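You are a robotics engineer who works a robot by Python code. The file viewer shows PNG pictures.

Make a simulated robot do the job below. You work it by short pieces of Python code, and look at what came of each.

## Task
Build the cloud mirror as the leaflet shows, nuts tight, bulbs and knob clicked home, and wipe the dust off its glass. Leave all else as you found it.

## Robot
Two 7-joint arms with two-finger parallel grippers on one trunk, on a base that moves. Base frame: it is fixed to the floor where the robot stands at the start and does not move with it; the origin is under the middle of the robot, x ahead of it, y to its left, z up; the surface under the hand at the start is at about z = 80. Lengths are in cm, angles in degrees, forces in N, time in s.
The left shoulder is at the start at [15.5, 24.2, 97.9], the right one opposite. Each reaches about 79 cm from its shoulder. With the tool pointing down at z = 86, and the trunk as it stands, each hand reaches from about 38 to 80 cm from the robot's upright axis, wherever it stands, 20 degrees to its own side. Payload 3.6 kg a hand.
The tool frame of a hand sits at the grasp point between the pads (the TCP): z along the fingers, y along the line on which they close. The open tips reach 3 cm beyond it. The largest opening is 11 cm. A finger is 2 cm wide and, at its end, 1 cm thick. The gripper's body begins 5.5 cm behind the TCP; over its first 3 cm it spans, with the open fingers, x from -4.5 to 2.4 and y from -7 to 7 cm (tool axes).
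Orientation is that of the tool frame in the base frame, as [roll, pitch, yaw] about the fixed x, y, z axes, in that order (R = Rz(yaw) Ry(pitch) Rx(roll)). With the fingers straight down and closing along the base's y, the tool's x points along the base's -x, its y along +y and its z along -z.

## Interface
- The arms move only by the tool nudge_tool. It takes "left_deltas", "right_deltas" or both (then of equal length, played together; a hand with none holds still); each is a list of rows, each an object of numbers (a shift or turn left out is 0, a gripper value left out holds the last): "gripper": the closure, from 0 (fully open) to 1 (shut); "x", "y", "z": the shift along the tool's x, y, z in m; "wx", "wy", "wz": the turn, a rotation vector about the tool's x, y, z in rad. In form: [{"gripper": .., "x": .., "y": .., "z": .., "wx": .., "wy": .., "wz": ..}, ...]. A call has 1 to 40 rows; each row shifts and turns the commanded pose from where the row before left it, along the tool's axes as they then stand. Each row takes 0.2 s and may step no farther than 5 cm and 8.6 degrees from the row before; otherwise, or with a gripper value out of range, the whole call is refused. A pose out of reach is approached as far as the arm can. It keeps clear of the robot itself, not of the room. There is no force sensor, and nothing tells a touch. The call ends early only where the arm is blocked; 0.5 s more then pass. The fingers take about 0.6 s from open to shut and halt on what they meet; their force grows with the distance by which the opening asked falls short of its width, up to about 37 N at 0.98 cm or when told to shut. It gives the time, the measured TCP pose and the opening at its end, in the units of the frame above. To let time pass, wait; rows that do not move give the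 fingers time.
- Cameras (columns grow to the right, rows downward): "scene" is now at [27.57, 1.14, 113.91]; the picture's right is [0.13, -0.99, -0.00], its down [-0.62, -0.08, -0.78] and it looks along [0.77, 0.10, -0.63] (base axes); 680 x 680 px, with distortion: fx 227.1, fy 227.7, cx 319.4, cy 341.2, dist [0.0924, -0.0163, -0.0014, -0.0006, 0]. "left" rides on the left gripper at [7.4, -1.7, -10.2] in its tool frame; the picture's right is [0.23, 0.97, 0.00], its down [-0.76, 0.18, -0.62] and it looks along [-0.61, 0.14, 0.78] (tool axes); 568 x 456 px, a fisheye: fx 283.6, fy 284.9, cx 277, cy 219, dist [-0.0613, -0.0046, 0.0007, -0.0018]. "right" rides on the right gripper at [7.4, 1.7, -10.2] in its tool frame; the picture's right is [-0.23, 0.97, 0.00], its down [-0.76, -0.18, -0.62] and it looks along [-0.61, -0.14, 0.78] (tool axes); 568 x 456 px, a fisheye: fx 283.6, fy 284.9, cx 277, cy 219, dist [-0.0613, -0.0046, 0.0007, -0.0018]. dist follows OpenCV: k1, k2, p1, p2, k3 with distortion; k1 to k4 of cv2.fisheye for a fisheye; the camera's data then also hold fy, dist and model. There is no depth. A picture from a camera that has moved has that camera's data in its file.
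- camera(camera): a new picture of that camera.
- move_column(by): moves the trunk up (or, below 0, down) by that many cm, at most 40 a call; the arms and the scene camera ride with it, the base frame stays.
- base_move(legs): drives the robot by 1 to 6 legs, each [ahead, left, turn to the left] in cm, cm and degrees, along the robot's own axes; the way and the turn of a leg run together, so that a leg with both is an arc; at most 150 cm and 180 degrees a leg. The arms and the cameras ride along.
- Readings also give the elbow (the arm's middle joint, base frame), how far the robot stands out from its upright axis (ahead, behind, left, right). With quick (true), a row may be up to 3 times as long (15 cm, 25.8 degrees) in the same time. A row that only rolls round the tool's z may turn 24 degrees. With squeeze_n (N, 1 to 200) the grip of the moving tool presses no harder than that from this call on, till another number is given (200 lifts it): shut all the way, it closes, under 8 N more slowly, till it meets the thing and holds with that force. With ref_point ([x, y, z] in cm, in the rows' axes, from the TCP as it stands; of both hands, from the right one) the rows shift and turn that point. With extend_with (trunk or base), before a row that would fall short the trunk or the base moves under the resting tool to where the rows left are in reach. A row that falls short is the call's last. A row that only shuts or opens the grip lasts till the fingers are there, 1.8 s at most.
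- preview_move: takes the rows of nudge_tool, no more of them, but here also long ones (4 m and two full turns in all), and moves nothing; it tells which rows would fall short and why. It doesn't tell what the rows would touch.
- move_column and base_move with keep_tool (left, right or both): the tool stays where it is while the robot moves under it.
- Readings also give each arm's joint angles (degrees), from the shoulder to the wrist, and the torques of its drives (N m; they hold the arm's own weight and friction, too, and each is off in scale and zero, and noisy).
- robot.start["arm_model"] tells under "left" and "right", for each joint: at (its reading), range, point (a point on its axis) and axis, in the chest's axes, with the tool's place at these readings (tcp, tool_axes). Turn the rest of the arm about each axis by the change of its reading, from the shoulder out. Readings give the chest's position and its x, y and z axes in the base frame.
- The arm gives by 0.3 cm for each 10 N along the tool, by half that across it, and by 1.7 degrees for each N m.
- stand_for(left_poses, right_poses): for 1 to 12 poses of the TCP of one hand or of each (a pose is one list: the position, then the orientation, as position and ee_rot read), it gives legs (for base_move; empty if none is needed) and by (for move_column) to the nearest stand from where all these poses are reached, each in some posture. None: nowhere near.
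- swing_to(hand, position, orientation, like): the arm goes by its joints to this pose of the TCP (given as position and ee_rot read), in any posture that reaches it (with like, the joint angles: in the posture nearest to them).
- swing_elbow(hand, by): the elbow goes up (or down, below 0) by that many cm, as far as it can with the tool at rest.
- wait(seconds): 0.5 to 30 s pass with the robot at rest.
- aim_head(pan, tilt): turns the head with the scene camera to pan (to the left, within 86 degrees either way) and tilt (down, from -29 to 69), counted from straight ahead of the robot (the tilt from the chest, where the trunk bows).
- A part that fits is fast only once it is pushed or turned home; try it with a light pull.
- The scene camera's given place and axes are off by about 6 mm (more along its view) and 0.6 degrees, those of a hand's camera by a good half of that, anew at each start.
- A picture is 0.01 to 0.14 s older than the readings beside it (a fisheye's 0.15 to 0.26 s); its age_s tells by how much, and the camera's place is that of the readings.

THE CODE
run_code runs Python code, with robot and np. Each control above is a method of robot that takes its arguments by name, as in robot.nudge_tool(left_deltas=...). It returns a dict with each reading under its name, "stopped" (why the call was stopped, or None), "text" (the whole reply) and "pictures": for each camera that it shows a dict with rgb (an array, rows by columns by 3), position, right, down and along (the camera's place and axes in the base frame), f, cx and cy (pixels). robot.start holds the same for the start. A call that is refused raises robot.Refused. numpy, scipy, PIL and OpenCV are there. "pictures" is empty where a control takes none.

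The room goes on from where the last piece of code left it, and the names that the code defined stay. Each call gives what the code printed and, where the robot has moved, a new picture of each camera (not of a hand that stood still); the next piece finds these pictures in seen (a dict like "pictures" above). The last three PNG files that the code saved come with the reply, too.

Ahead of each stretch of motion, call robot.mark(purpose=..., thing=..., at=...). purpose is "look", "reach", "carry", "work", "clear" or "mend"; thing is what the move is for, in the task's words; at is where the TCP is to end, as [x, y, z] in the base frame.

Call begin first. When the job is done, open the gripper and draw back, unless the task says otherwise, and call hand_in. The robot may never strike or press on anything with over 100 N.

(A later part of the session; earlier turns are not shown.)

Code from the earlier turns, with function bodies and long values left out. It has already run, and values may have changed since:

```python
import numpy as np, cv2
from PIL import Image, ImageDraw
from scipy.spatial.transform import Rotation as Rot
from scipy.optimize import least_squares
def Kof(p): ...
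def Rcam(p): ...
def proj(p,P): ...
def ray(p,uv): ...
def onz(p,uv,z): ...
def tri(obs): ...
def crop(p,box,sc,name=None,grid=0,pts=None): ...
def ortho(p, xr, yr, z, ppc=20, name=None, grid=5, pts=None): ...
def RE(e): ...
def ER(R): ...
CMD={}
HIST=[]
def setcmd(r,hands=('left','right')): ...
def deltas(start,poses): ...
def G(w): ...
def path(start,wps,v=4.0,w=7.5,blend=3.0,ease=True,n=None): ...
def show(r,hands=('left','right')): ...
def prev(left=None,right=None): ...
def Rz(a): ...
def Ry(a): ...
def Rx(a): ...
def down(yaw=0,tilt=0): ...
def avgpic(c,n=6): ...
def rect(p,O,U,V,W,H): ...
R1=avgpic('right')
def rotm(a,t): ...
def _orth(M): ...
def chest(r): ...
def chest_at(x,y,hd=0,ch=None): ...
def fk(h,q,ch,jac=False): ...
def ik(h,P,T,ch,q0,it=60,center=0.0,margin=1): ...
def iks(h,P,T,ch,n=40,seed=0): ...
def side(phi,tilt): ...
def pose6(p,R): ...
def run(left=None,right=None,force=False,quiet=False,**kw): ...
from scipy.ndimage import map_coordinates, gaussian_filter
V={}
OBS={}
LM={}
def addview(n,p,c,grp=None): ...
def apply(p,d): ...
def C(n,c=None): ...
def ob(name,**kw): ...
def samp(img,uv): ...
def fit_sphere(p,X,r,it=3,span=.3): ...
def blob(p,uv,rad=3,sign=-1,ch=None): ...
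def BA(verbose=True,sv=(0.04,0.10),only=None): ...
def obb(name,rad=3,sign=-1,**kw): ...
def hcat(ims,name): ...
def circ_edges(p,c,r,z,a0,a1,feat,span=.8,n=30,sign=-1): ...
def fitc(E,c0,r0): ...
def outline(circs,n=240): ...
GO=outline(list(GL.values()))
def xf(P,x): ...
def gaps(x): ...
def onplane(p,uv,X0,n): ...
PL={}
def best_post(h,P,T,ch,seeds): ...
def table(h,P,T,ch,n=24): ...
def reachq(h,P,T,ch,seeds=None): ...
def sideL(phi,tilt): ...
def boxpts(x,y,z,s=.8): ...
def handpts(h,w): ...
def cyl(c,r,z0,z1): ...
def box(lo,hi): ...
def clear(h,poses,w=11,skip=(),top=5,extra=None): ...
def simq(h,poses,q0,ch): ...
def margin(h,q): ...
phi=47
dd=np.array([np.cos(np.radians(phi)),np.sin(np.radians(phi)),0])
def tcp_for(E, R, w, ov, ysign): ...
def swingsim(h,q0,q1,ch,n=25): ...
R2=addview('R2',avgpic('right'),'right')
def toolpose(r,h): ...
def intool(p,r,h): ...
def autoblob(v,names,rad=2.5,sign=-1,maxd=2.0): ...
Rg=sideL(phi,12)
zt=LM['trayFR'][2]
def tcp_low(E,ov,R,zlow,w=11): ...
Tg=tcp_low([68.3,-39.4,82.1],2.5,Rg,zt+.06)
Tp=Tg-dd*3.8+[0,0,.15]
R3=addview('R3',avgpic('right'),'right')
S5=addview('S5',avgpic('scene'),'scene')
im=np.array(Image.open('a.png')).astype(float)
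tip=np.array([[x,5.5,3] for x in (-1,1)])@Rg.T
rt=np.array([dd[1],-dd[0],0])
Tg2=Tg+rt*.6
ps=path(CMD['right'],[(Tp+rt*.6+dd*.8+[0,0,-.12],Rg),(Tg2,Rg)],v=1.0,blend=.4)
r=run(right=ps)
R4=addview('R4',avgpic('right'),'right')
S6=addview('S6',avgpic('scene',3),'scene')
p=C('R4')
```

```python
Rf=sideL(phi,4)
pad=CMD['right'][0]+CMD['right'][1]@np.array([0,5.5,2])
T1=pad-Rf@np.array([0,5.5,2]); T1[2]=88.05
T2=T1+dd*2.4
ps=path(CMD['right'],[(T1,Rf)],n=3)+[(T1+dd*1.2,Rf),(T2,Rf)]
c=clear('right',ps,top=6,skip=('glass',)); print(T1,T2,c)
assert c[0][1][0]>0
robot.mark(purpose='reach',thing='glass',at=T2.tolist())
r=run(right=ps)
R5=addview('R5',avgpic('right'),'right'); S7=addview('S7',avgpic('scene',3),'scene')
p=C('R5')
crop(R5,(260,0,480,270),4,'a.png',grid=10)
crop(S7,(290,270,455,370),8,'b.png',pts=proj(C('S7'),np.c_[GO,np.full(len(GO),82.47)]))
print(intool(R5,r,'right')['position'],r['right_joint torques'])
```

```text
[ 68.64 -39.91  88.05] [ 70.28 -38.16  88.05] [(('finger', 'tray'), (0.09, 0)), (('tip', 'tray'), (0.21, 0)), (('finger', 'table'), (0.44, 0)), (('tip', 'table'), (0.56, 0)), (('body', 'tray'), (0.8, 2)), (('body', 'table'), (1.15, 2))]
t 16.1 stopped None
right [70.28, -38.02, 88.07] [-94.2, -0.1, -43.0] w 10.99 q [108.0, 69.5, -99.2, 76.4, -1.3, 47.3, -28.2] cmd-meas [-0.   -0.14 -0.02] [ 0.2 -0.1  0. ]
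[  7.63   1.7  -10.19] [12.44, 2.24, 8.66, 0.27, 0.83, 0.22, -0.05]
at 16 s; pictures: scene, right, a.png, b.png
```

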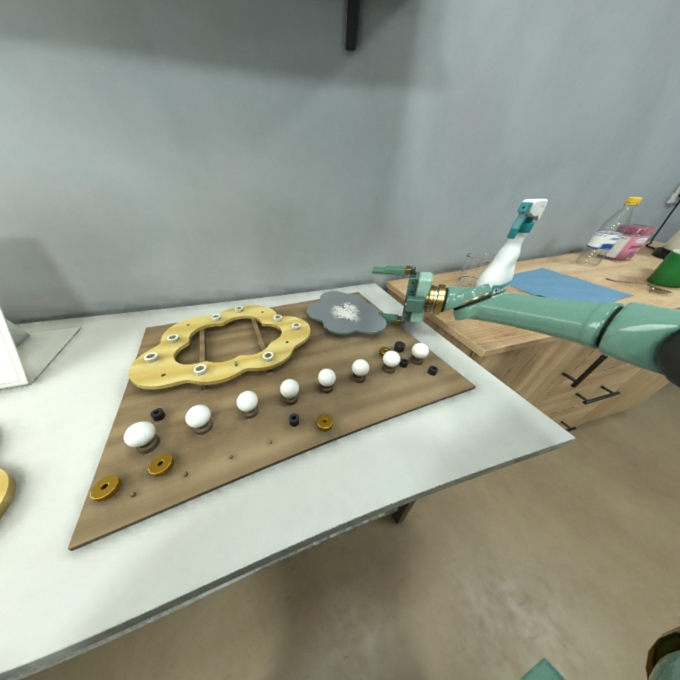

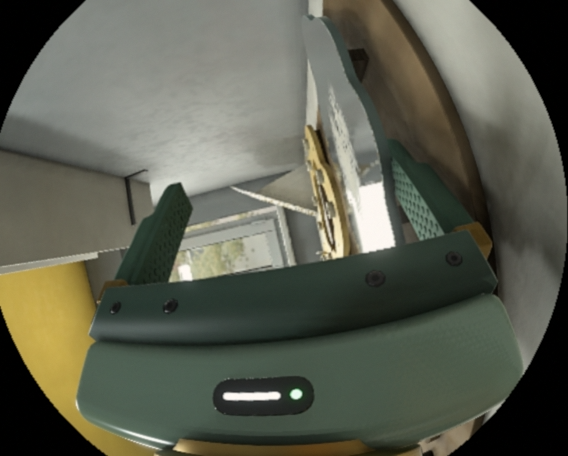

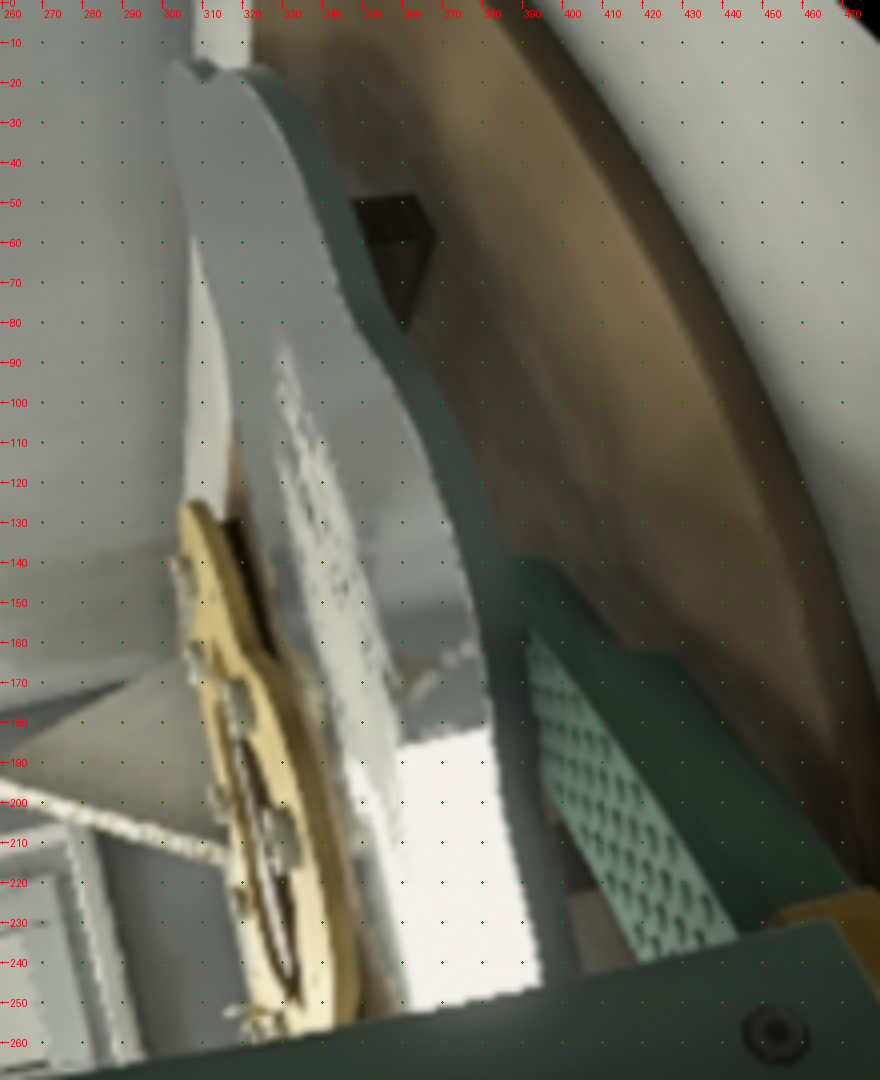

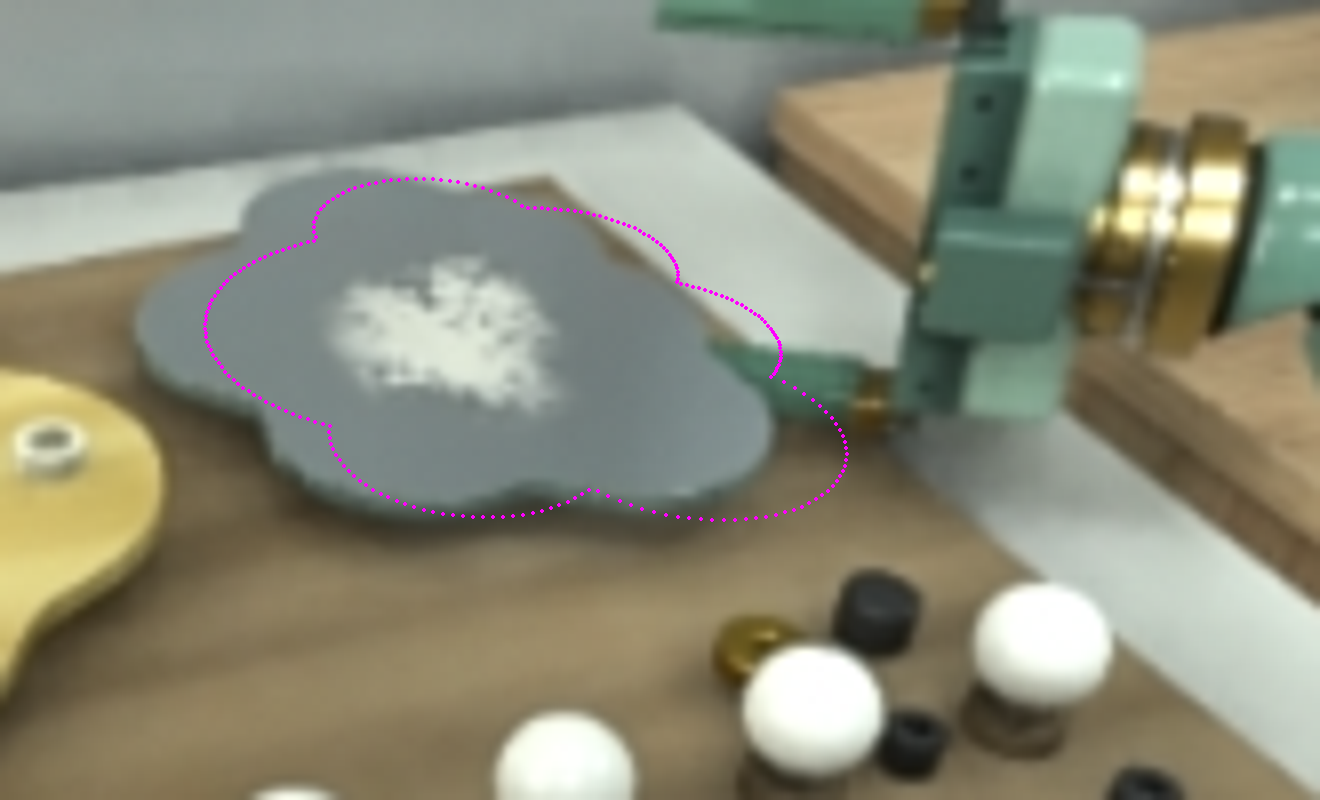

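```python
lib6 = r'''
from scipy.ndimage import gaussian_filter1d
def normals(O):
    t=np.roll(O,-1,0)-np.roll(O,1,0); n=np.stack([t[:,1],-t[:,0]],1); return n/np.linalg.norm(n,axis=1)[:,None]
def edge_search(p,P,Pn,span=3.0):
    uv=proj(p,P); n=proj(p,Pn)-uv; n/=np.linalg.norm(n,axis=1)[:,None]
    return uv,n
def find_edges(p,uv,n,span,thr=6):
    s=np.arange(-span,span+.01,.2); S=uv[:,None]+s[None,:,None]*n[:,None]
    if '_lin' not in p: p['_lin']=[(p['rgb'][...,c].astype(float)/255)**1.5*255 for c in range(3)]
    g=sum(np.gradient(map_coordinates(im,[S[...,1],S[...,0]],order=1,mode='nearest'),axis=1)**2 for im in p['_lin'])**.5/.2
    g=gaussian_filter1d(g,2.0,axis=1); i=(g*np.exp(-(s/span)**2/2)).argmax(1); k=np.arange(len(i)); ok=(i>1)&(i<len(s)-2)&(g[k,i]>thr)
    i2=np.clip(i,2,len(s)-3); w=np.stack([g[k,i2+j] for j in range(-2,3)],1); w=w-w.min(1,keepdims=True)+1e-9
    d=s[i2]+.2*(w@np.arange(-2,3))/w.sum(1)
    H,W=p['rgb'].shape[:2]; ok&=(uv[:,0]>span+1)&(uv[:,0]<W-span-2)&(uv[:,1]>span+1)&(uv[:,1]<H-span-2)
    if p['model']=='fisheye': ok&=np.hypot(uv[:,0]-p['cx'],uv[:,1]-p['cy'])<284
    return d,ok
def hand_mask(h,p,w,Ttool,pad=3):
    """pixels of camera p covered by hand h at tool pose Ttool"""
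    m=np.zeros(p['rgb'].shape[:2],np.uint8); t,R=Ttool
    parts=[boxpts((-1.05,1.05),sorted((s*w/2,s*(w/2+1.1))),(0,3.05),1) for s in(-1,1)]+[boxpts((-1.1,1.1),sorted((s*w/2,s*(w/2+1.7))),(-5.5,.4),1) for s in(-1,1)]+[boxpts((-2.5,2.5),(-7,7),(-11,-5.5),1)]
    if p.get('cam')!=h: parts+=[boxpts((-4.5,4.5),(-4.5,4.5),(-25,-6),2),boxpts((4,10.5),(-4,4),(-16,-8),2)]
    for P in parts:
        W=P@R.T+t; front=((W-p['position'])@np.array(p['along']))>.5
        if front.sum()<3: continue
        cv2.fillConvexPoly(m,cv2.convexHull(np.clip(proj(p,W[front]),-2000,2000).astype(np.int32)),1)
    return cv2.dilate(m,np.ones((2*pad+1,2*pad+1),np.uint8))
def track(O,th,pose,views,dof=(1,1,1,1,1,1),masks=None,spans=(4,2.5,1.5,1.2),scale=False,prior=None,inner=False,both=True):
    """O: outline in the part's frame (top face z=0), pose=(t,R)"""
    t,R=np.array(pose[0],float),pose[1].copy(); sc=1.0; N=normals(O); dof=np.array(list(dof)+[scale],bool); t0,R0=t.copy(),R.copy()
    for span in spans:
        data=[]
        for j,p in enumerate(views):
            P3=np.c_[O*sc,np.zeros(len(O))]; W=P3@R.T+t; Nw=np.c_[N,np.zeros(len(O))]@R.T*(-1 if inner else 1)
            vd=np.array(p['position'])-W; vd/=np.linalg.norm(vd,axis=1)[:,None]; face=(vd*Nw).sum(1)
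            for dz,sel in ((0,(face<-.02)|(both&(face>.02))),(-th,face>.02)):
                Q=np.c_[O,np.full(len(O),dz)]; W=(Q*[sc,sc,1])@R.T+t; uv=proj(p,W)
                tg=np.roll(uv,-1,0)-np.roll(uv,1,0); n=np.stack([tg[:,1],-tg[:,0]],1); n/=np.linalg.norm(n,axis=1)[:,None]+1e-9
                sep=np.abs(((proj(p,W-R[:,2]*th)-uv)*n).sum(1))
                d,ok=find_edges(p,uv,n,span); ok&=sel&((face<0)|(sep>span*1.2)|((dz<0)&(span>2)))
                if masks and masks[j] is not None:
                    ij=np.clip(uv.round().astype(int),0,[p['rgb'].shape[1]-1,p['rgb'].shape[0]-1]); ok&=masks[j][ij[:,1],ij[:,0]]==0
                data.append((p,Q[ok],(uv+d[:,None]*n)[ok],n[ok]))
        def unpack(x):
            v=np.zeros(7); v[dof]=x; return t+v[:3],Rot.from_rotvec(np.radians(v[3:6])).as_matrix()@R,sc+v[6]/100
        def f(x):
            tt,RR,s=unpack(x); out=[((proj(p,(Q*[s,s,1])@RR.T+tt)-e)*n).sum(1) for p,Q,e,n in data if len(Q)]
            if prior is not None: out.append(np.r_[tt-t0,np.degrees(Rot.from_matrix(RR@R0.T).as_rotvec())]/np.array(prior)*.5)
            return np.concatenate(out)
        s=least_squares(f,np.zeros(dof.sum()),loss='cauchy',f_scale=max(.4,span/4)); t,R,sc=unpack(s.x)
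    return t,R,sc,(len(s.fun),round(float(np.median(np.abs(s.fun))),2))
def o3(O,pose,z=0): return np.c_[O,np.full(len(O),z)]@pose[1].T+pose[0]
'''
open('lib6.py','w').write(lib6); exec(lib6)
# plate outline as r(theta) in the plate's frame
PC=np.mean([LM['pad'+k] for k in ('NR','NL','FL','FR')],0); PC[2]=LM['sbNR'][2]
d=LM['padNL']+LM['padFL']-LM['padNR']-LM['padFR']; PY=np.degrees(np.arctan2(-d[0],d[1])); print(PC,PY)
base=(outline(list(PL.values()),720)-[52.86,43.63])@Rz(-3.255)[:2,:2]
TH=np.linspace(0,2*np.pi,360,endpoint=False); U=np.stack([np.cos(TH),np.sin(TH)],1)
r0=np.interp(TH,np.arctan2(base[:,1],base[:,0])%(2*np.pi),np.hypot(*base.T),period=2*np.pi)
est=[]
for v,rr,h in (('L2',HIST[-5] if False else None,'left'),('L0',None,'left')):
    p=C(v); f=p['rgb'].astype(float); f=(f[...,0]-f[...,2])+(0 if v=='L2' else 1.0*f[...,1]*0)
    ss=np.linspace(-.7,.9,81); P=PC+np.concatenate([((r0[:,None]+ss)[...,None]*U[:,None]),np.zeros((360,81,1))],2)@Rz(PY).T
    uv=proj(p,P.reshape(-1,3)).reshape(360,81,2); g=-np.gradient(samp(f,uv),axis=1); i=g.argmax(1); rr=r0+ss[i]
    u=uv[np.arange(360),i]; ok=(u[:,1]>3)&(np.hypot(u[:,0]-277,u[:,1]-219)<283)&(g.max(1)>1.0)
    deg=np.degrees(TH)
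    ok&=((deg<118)|(deg>255))&~((deg>318)&(deg<338))&~((deg>24)&(deg<46)) if v=='L2' else (deg>112)&(deg<262)&~((deg>100)&(deg<110))
    est.append(np.where(ok,rr,np.nan))
re=np.nanmean(est,0); okk=~np.isnan(re); RP=r0+np.interp(TH,TH[okk],(re-r0)[okk],period=2*np.pi); RP=gaussian_filter1d(RP,.8,mode='wrap')
PO=U*RP[:,None]
GOL=PO[::2]*.685
mk=lambda v,rr,w=11: hand_mask('right',V[v],w,toolpose(rr,'right'))
gp=(np.array([73.55,-31.9,82.47]),Rz(90))
t,R,sc,info=track(GOL,.4,gp,[C(v) for v in ('R1','R2','S3')],dof=(1,1,1,0,0,1),scale=True,masks=[hand_mask('right',V['R0'],11,toolpose(robot.start,'right'))]*2+[None],spans=(5,3,2,1.5,1.2))
print(t,ER(R),sc*.685,info)
hcat([crop(R1,(260,115,400,230),5,pts=proj(C('R1'),o3(GOL*sc,(t,R)))),crop(R2,(270,0,410,190),4.5,pts=proj(C('R2'),o3(GOL*sc,(t,R))))],'a.png')
ortho(C('L2'),(39,69),(24,63),81.48,32,'b.png',grid=0,pts=np.vstack([o3(PO,(PC,Rz(PY))),o3(GOL*sc,(PC,Rz(PY)))]))
```

```text
[53.   43.69 81.48] -3.3125887701587207
code31:71: RuntimeWarning: Mean of empty slice
  re=np.nanmean(est,0); okk=~np.isnan(re); RP=r0+np.interp(TH,TH[okk],(re-r0)[okk],period=2*np.pi); RP=gaussian_filter1d(RP,.8,mode='wrap')
[ 73.43 -32.31  82.83] [ 0.    0.   90.11] 0.6677542350789298 (364, 0.37)
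at 16 s; pictures: a.png, b.png
```

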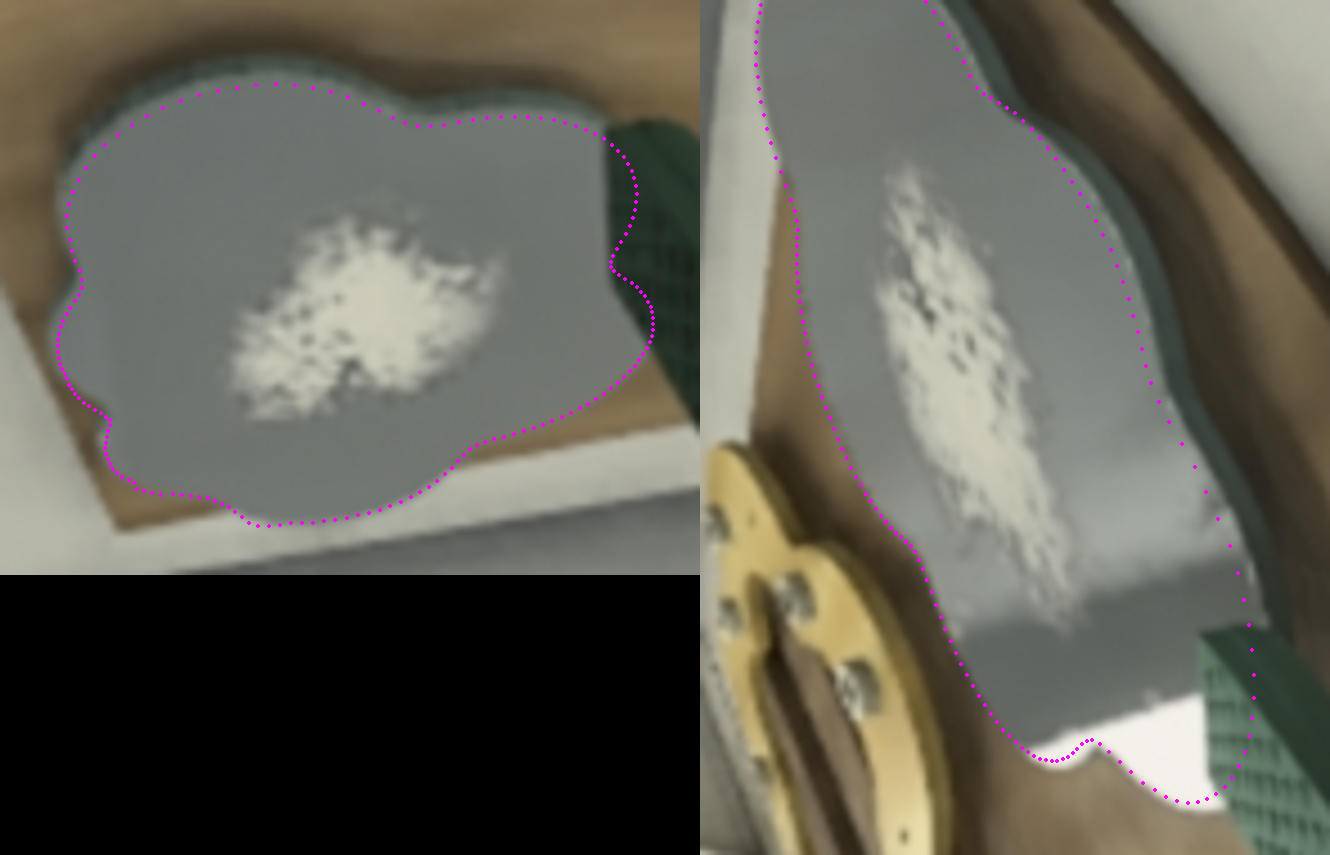

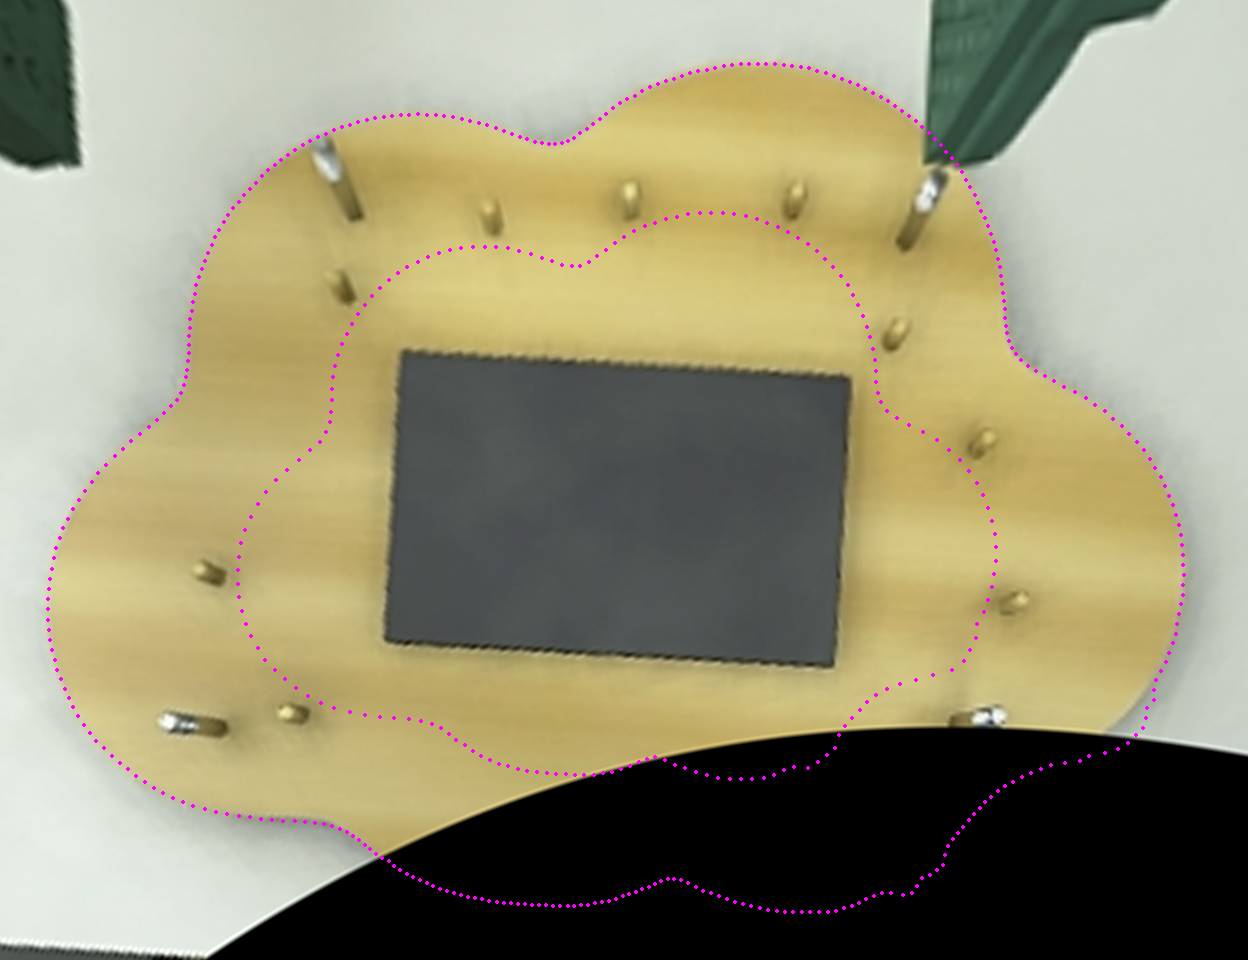

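```python
deg=np.degrees(TH)
p=C('L0'); f=p['rgb'][...,0].astype(float)
ss=np.linspace(-.7,.7,71); P=PC+np.concatenate([((r0[:,None]+ss)[...,None]*U[:,None]),np.zeros((360,71,1))],2)@Rz(PY).T
uv=proj(p,P.reshape(-1,3)).reshape(360,71,2); g=-np.gradient(samp(f,uv),axis=1); rr0=r0+ss[g.argmax(1)]
sel=(deg>168)&(deg<268)
re2=np.where(sel,rr0,re); re2[(deg>250)&(deg<258)&False]=np.nan
print(np.c_[deg,r0,est[0],est[1],rr0][150:280:6])
okk=~np.isnan(re2); RP=gaussian_filter1d(r0+np.interp(TH,TH[okk],(re2-r0)[okk],period=2*np.pi),1.0,mode='wrap'); PO=U*RP[:,None]
GOL=PO[::2]*.685
HM={h:hand_mask(h,V[v],11,toolpose(robot.start,h)) for h,v in (('left','L0'),('right','R0'))}
def track_top(*a,**k): return track(a[0],0.0001,*a[1:],**k)
t,R,sc,info=track(GOL,.4,(np.array([73.6,-31.95,82.47]),Rz(90)),[C(v) for v in ('R1','R2','R3','S3')],dof=(1,1,1,0,0,1),scale=True,masks=[HM['right']]*3+[None],spans=(1.5,1.5,1.2,1.2))
print(t,ER(R),sc*.685,info)
hcat([crop(R1,(260,115,400,230),5,pts=proj(C('R1'),o3(GOL*sc,(t,R)))),crop(R2,(270,0,410,190),4.5,pts=proj(C('R2'),o3(GOL*sc,(t,R))))],'a.png')
ortho(C('L0'),(39,69),(24,63),81.48,32,'b.png',grid=0,pts=np.vstack([o3(PO,(PC,Rz(PY))),o3(GOL*sc,(PC,Rz(PY)))]))
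G0=(t,R); GS=sc*.685; GOL=PO[::2]*GS
t,R,sc,info=track(GOL,.4,(t+[1.6,2.4,.1],Rx(-1.5)@R),[C(v) for v in ('R5','S7')],masks=[HM['right'],hand_mask('right',C('S7'),11,toolpose(r,'right'))],spans=(4,3,2,1.5,1.2))
print(t,ER(R),info); G1=(t,R)
hcat([crop(R5,(280,0,450,270),3.6,pts=proj(C('R5'),o3(GOL,G1))),crop(S7,(295,280,405,350),7,pts=proj(C('S7'),o3(GOL,G1)))],'c.png')
Tt,Rt=CMD['right']; Q=(o3(GOL,G1,-.4)-Tt)@Rt; print(Q[(np.abs(Q[:,0])<1.6)&(Q[:,2]<6)], 'COM in tool',(t-Tt)@Rt)
```

```text
[[150.    13.09    nan  13.05  12.81]
 [156.    13.      nan  13.04  13.04]
 [162.    12.87    nan  12.91  12.91]
 [168.    12.69    nan  12.67  12.63]
 [174.    12.47    nan  12.49  12.21]
 [180.    12.21    nan  12.25  11.75]
 [186.    11.91    nan  11.89  11.29]
 [192.    11.58    nan  11.56  11.46]
 [198.    12.4     nan  12.38  12.38]
 [204.    13.28    nan  13.28  13.16]
 [210.    13.95    nan  13.97  13.91]
 [216.    14.41    nan  14.33  14.33]
 [222.    14.65    nan  15.09  14.59]
 [228.    14.7     nan  14.7   14.64]
 [234.    14.53    nan  14.65  14.57]
 [240.    14.72    nan  15.1   15.02]
 [246.    16.13    nan  16.27  16.29]
 [252.    17.07    nan  17.85  17.23]
 [258.    17.61  17.69  17.83  17.83]
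 [264.    17.79  17.83    nan  17.99]
 [270.    17.62  17.66    nan  17.78]
 [276.    17.08  17.12    nan  17.18]]
[ 73.55 -32.26  82.59] [ 0.    0.   89.88] 0.68923916549091 (526, 0.38)
[ 74.83 -30.66  83.05] [ 0.89  1.58 93.6 ] (195, 0.35)
[[-1.34  5.17 -0.86]
 [-1.03  5.15 -0.51]
 [-0.73  5.14 -0.25]
 [-0.43  5.13 -0.04]
 [-0.13  5.12  0.08]
 [ 0.18  5.11  0.15]
 [ 0.49  5.11  0.21]
 [ 0.78  5.1   0.31]
 [ 1.09  5.1   0.38]
 [ 1.38  5.09  0.51]] COM in tool [-1.79  4.39  8.91]
at 16 s; pictures: a.png, b.png, c.png
```

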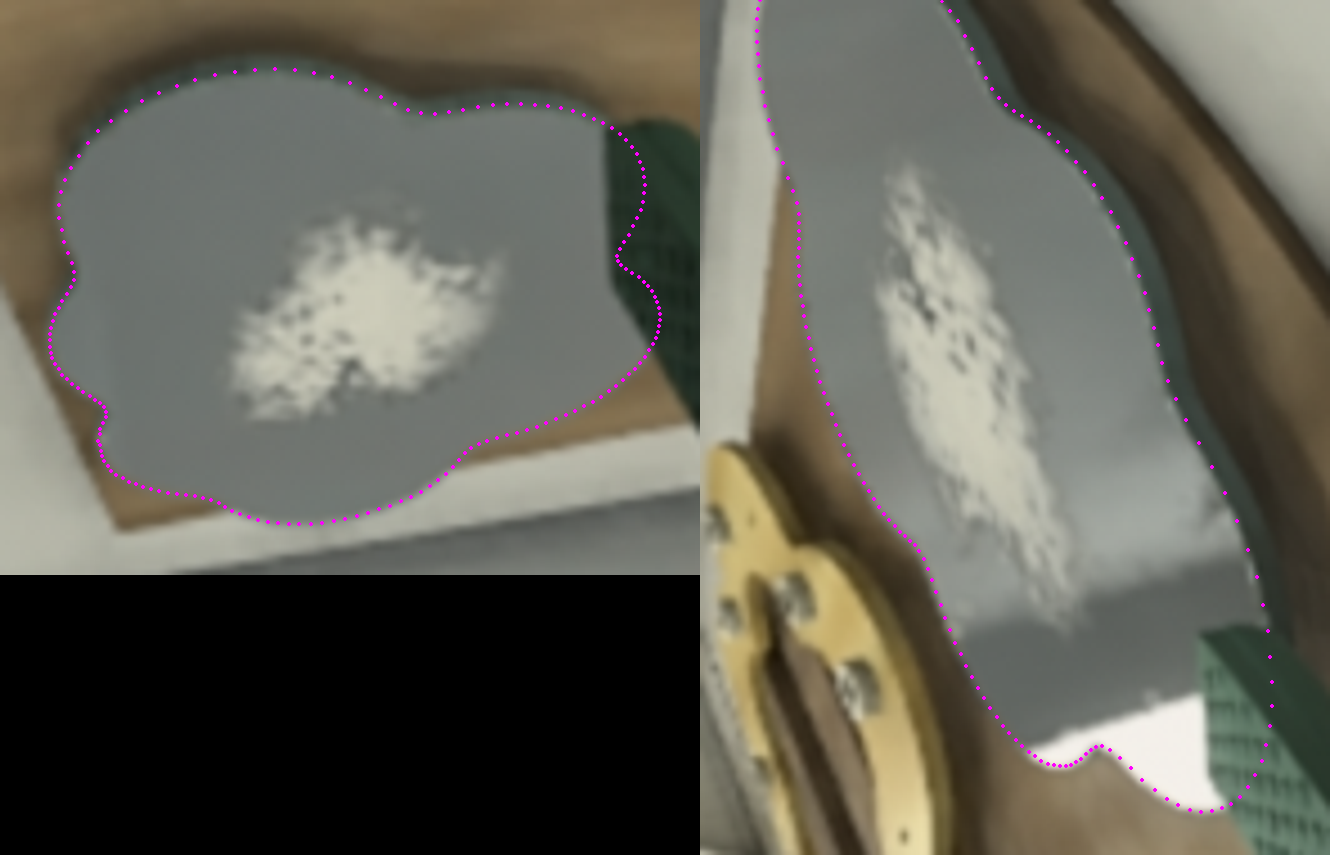

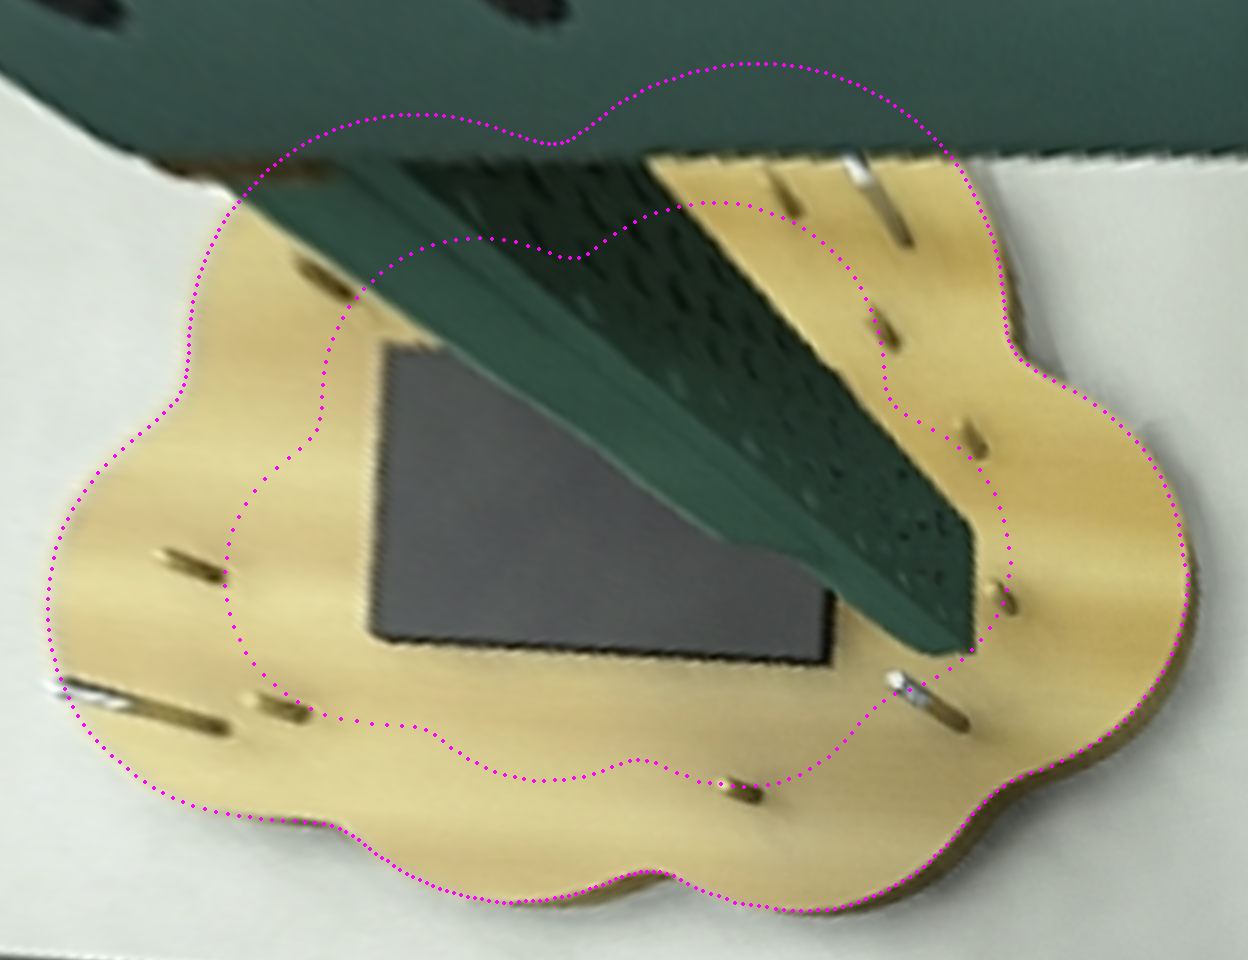

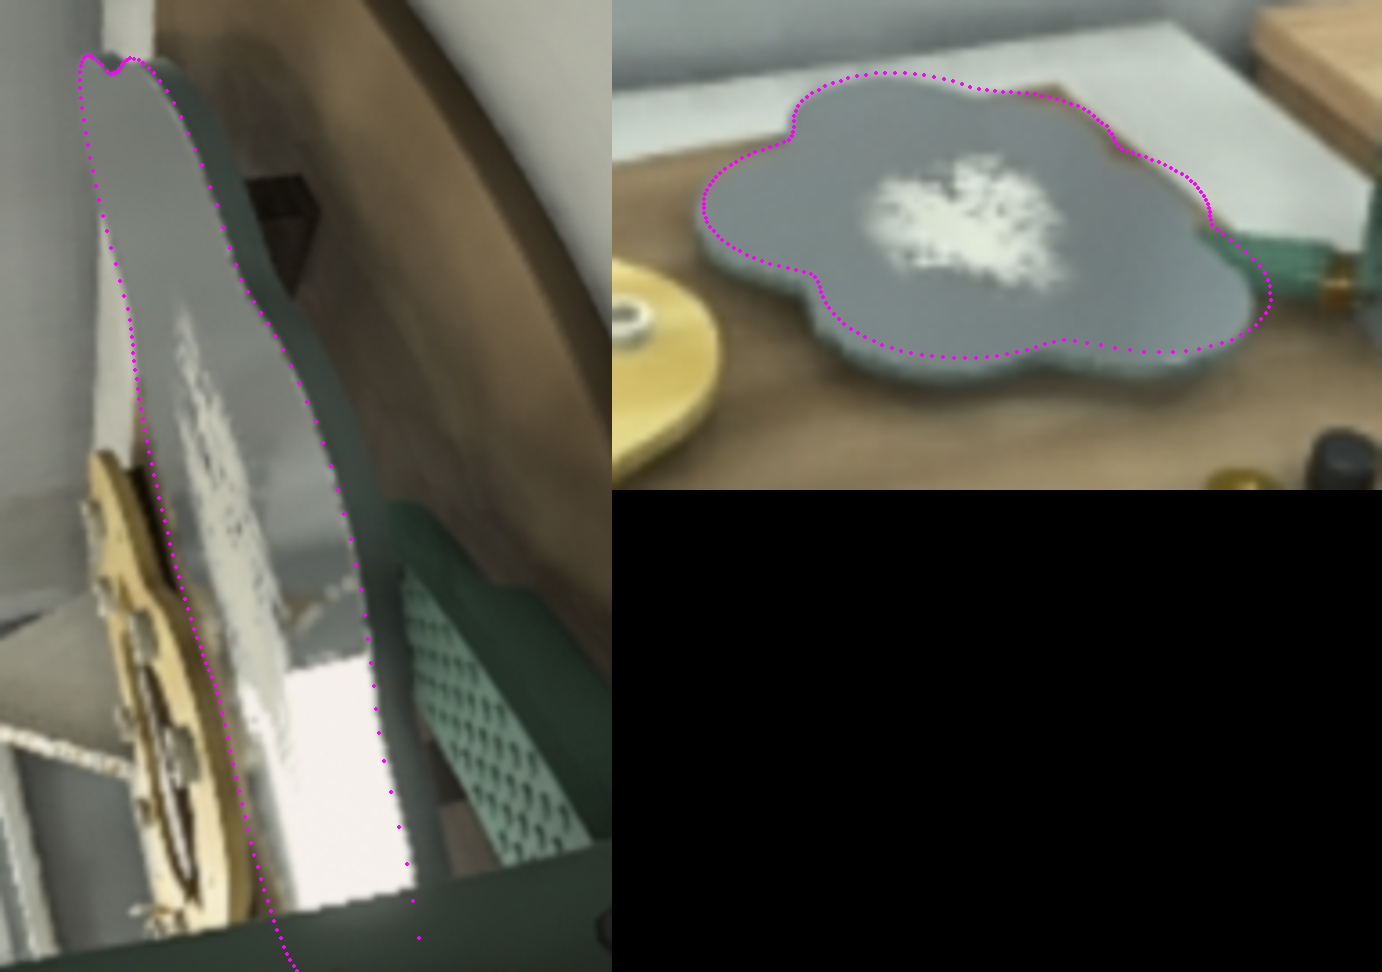

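```python
GOL=PO[::2]*.683
Tt,Rt=CMD['right']
for st in ([75.2,-29.9,82.6],[75.0,-30.1,82.6]):
    t,R,sc,info=track(GOL,.4,(np.array(st),Rx(-1.5)@Rz(93)),[C(v) for v in ('R5','S7')],masks=[HM['right'],hand_mask('right',C('S7'),11,toolpose(r,'right'))],spans=(2,2,1.5,1.2,1.2),prior=(1,1,.1,.5,.5,3))
    print(t,ER(R),info); G1=(t,R)
    Q=(o3(GOL,G1,-.4)-Tt)@Rt; print(Q[(np.abs(Q[:,0])<1.2)&(Q[:,2]<6)].T, 'COM in tool',(t-Tt)@Rt)
hcat([crop(R5,(280,0,450,270),3.6,pts=proj(C('R5'),o3(GOL,G1))),crop(S7,(295,280,405,350),7,pts=proj(C('S7'),o3(GOL,G1)))],'c.png')
print('rail2',onz(C('R5'),[(363,48),(368,58),(360.5,82)],zt+.08))
```

```text
[ 74.97 -30.4   82.73] [-0.67  1.75 96.19] (161, 0.39)
[[-0.97 -0.67 -0.38 -0.1   0.19  0.49  0.79  1.09]
 [ 5.63  5.6   5.57  5.55  5.54  5.52  5.51  5.49]
 [-0.41 -0.06  0.22  0.43  0.57  0.65  0.72  0.83]] COM in tool [-1.86  4.69  9.23]
[ 74.83 -30.36  82.69] [-1.01  1.65 94.87] (155, 0.4)
[[-1.02 -0.72 -0.43 -0.14  0.16  0.47  0.76  1.06]
 [ 5.69  5.67  5.64  5.63  5.61  5.6   5.58  5.57]
 [-0.14  0.13  0.34  0.46  0.54  0.6   0.71  0.79]] COM in tool [-1.99  4.73  9.16]
rail2 [[ 79.7  -36.36  80.7 ]
 [ 78.81 -36.36  80.7 ]
 [ 78.8  -33.2   80.7 ]]
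at 16 s; pictures: c.png
```

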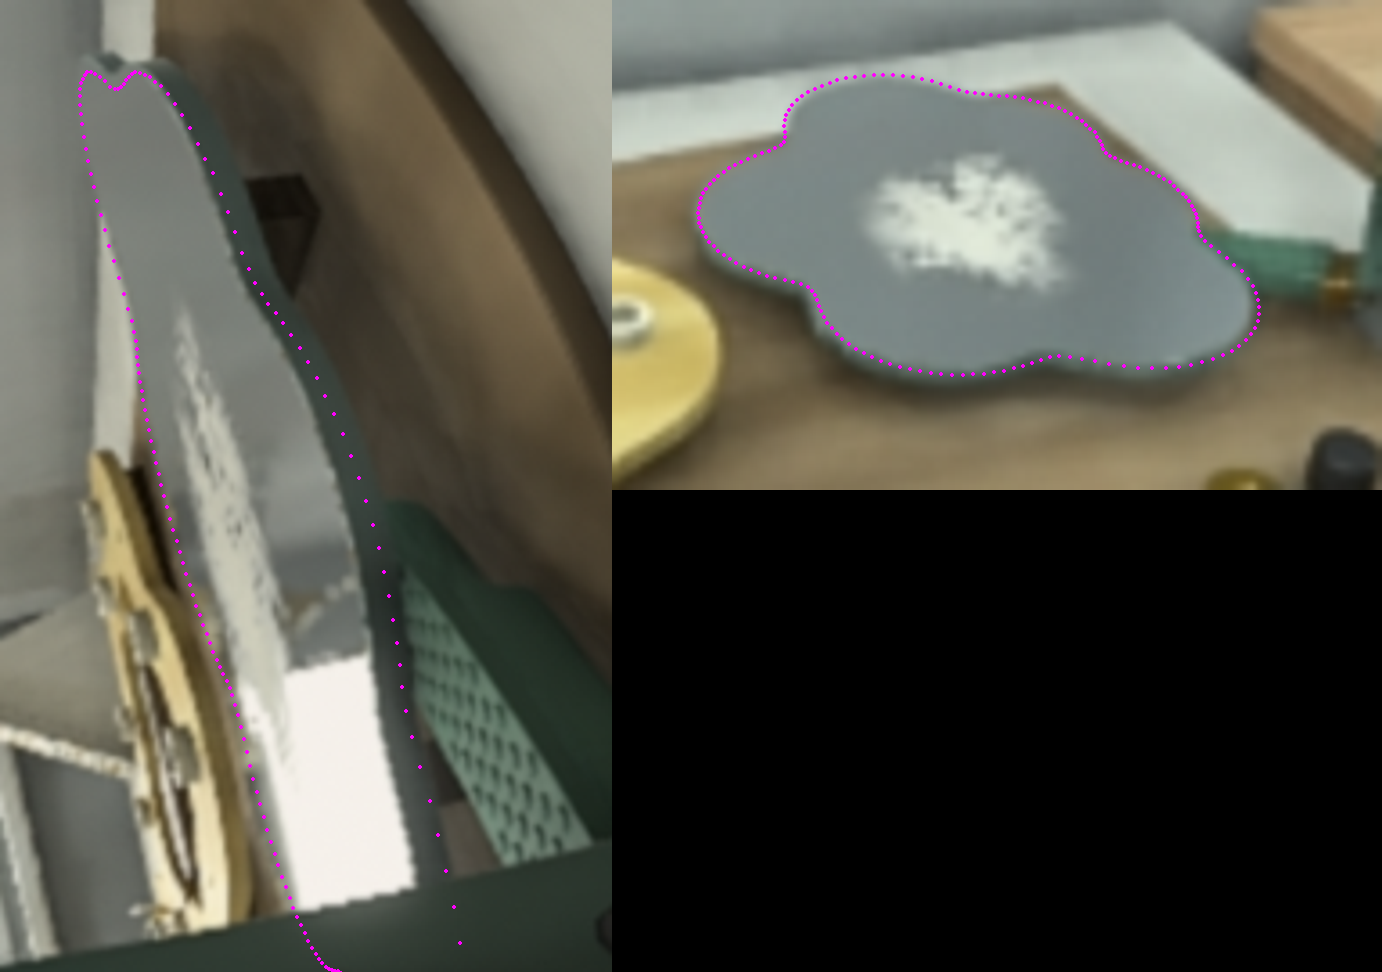

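```python
T0,R0_=CMD['right']; e0=T0+R0_@np.array([0,5.5,1.]); print(e0)
ws=[9.6,8.1,6.6,5.1,3.7,2.4,1.3,.4]; th=[4,4.5,6,8,10,12,13.3,14]
ps=[]
for k,(w,t_) in enumerate(zip(ws,th)):
    R_=sideL(phi,t_); u=(11-w)/10.6
    zz=e0[2]+(86.0-e0[2])*(1-(1-u)**1.45)
    e=e0+dd*.45*u**2; e[2]=zz
    ps.append((e-R_@np.array([0,w/2,1.]),R_,G(w) if k<7 else 1.0))
ps+=[(ps[-1][0],ps[-1][1],1.0)]*2
print(np.array([p[0] for p in ps])); c=clear('right',ps,skip=('glass',)); print(c); assert c[0][1][0]>.15
robot.mark(purpose='reach',thing='glass',at=ps[-1][0].tolist())
r=run(right=ps)
R6=addview('R6',avgpic('right',3),'right'); S8=addview('S8',avgpic('scene',3),'scene')
crop(R6,(200,0,420,290),3.6,'a.png',grid=10); crop(S8,(290,260,455,370),8,'b.png'); print(r['right_joint torques'])
```

```text
[ 70.7  -37.71  82.49]
[[ 70.25 -38.19  88.  ]
 [ 70.26 -38.18  87.91]
 [ 70.31 -38.13  87.78]
 [ 70.36 -38.07  87.59]
 [ 70.39 -38.04  87.35]
 [ 70.4  -38.03  87.07]
 [ 70.39 -38.04  86.76]
 [ 70.37 -38.06  86.44]
 [ 70.37 -38.06  86.44]
 [ 70.37 -38.06  86.44]]
[(('body', 'tray'), (0.32, 7)), (('body', 'table'), (0.67, 7)), (('finger', 'tray'), (1.01, 0)), (('tip', 'tray'), (1.36, 0)), (('finger', 'table'), (1.36, 0))]
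t 18.9 stopped None
right [70.34, -37.93, 86.37] [-104.4, -0.3, -43.2] w 0.57 q [116.7, 68.5, -108.7, 76.8, -12.2, 44.4, -16.1] cmd-meas [ 0.03 -0.13  0.07] [ 0.5 -0.1  0.2]
[13.67, -0.38, 10.1, -0.46, 1.18, 0.33, -0.02]
at 19 s; pictures: scene, right, a.png, b.png
```

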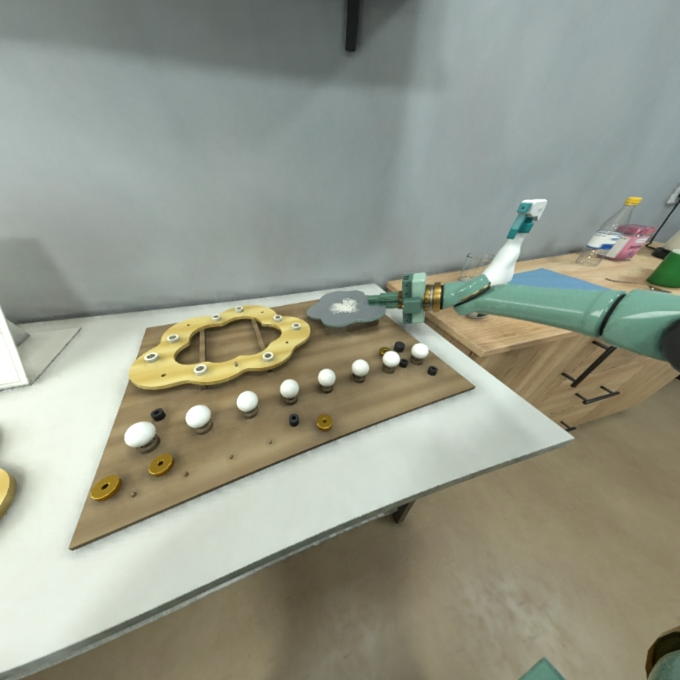

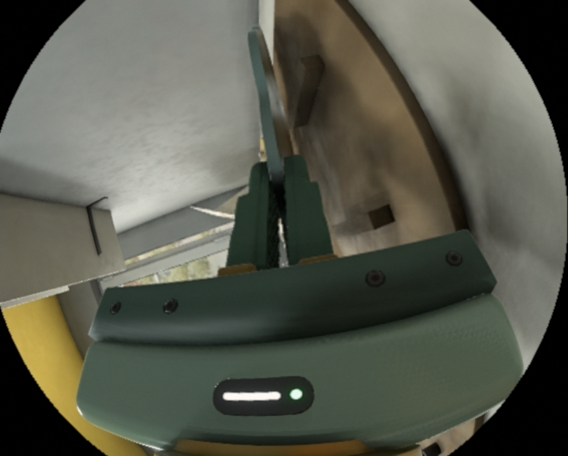

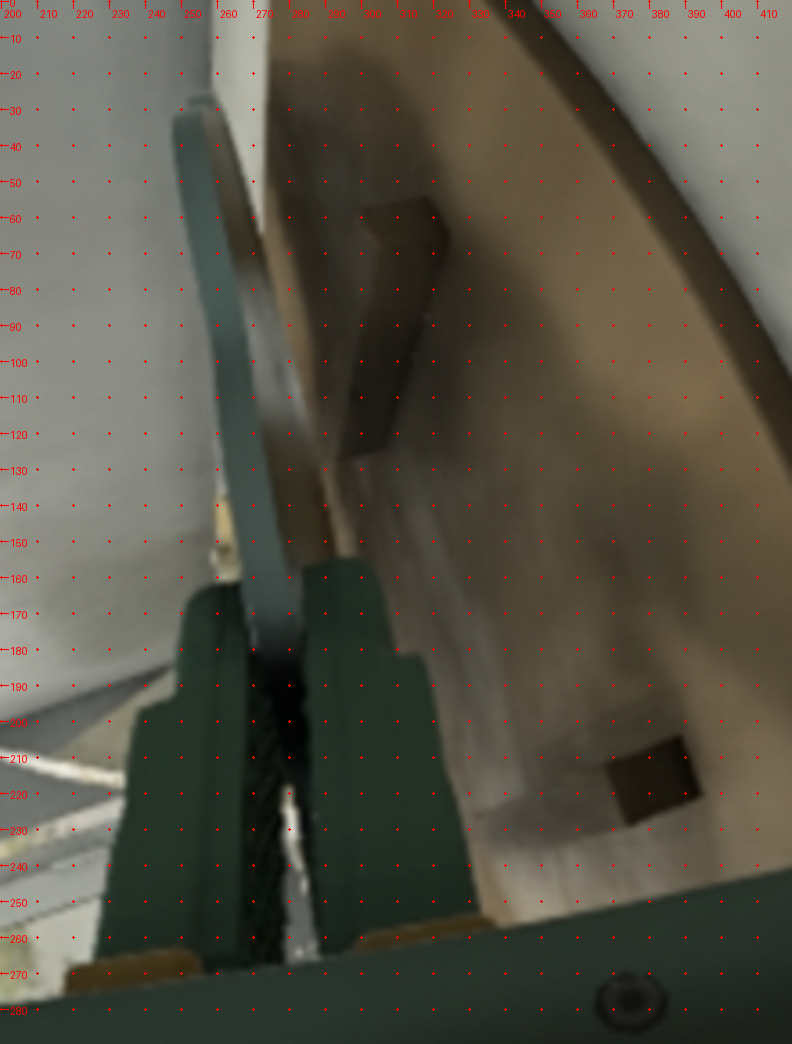

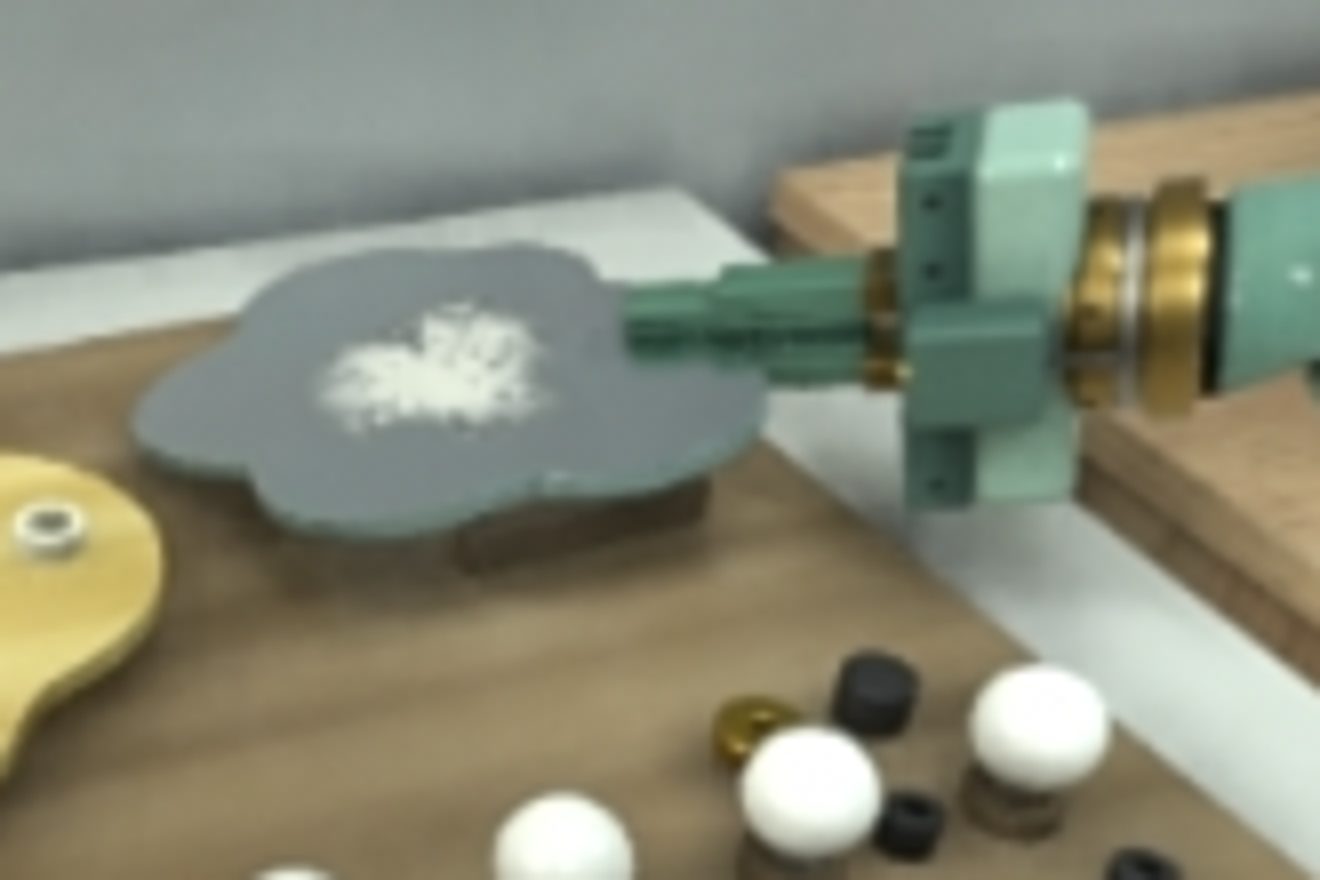

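```python
GT=.55
Tt,Rt=toolpose(r,'right'); Tt=(Tt+CMD['right'][0])/2
Rg_in=sideL(phi,0).T@Rz(95); tg_in=np.array([-2.0,-GT/2,9.6])
g0=(Tt+Rt@tg_in,Rt@Rg_in)
mS=hand_mask('right',C('S8'),.6,(Tt,Rt),2)
t,R,sc,info=track(GOL,GT,g0,[C('S8')],masks=[mS],spans=(4,3,2,1.5,1.2),prior=(1,1,.1,.5,.5,5),both=False)
print((t-Tt)@Rt,np.degrees(Rot.from_matrix(Rt.T@R@Rg_in.T).as_rotvec()),info)
mR=hand_mask('right',C('R6'),.6,(Tt,Rt),3)
t,R,sc,info=track(GOL,GT,(t,R),[C('S8'),C('R6')],masks=[mS,mR],spans=(2,1.5,1.2),prior=(1,1,.3,1,1,5),both=True)
print((t-Tt)@Rt,np.degrees(Rot.from_matrix(Rt.T@R@Rg_in.T).as_rotvec()),info)
GIN=((t-Tt)@Rt,Rt.T@R)
hcat([crop(R6,(220,10,330,230),5,pts=proj(C('R6'),np.vstack([o3(GOL[::2],(t,R)),o3(GOL[::2],(t,R),-GT)]))),crop(S8,(295,275,405,345),7,pts=proj(C('S8'),o3(GOL,(t,R))))],'a.png')
Q=(o3(GOL,(t,R))-Tt)@Rt; print(Q[(np.abs(Q[:,0])<1.2)&(Q[:,2]<6)].T)
rr=np.hypot(*GOL.T); i=np.arange(180)[(deg[::2]>60)&(deg[::2]<90)]; j=i[rr[i].argmin()]; print('left notch',deg[::2][j],GOL[j-4:j+5].T)
```

```text
[-1.65  0.    9.52] [0.56 2.39 0.34] (130, 0.17)
[-1.72  0.02  9.62] [-0.42  3.19 -0.29] (256, 0.23)
[[-0.95 -0.65 -0.35 -0.05  0.26  0.56  0.87  1.16]
 [-0.05 -0.05 -0.05 -0.06 -0.06 -0.06 -0.06 -0.06]
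 [ 0.5   0.69  0.8   0.86  0.91  1.    1.07  1.18]]
left notch 76.0 [[ 3.77  3.4   3.04  2.68  2.34  2.01  1.7   1.4   1.08]
 [ 9.33  9.35  9.35  9.35  9.37  9.46  9.65  9.95 10.27]]
at 19 s; pictures: a.png
```

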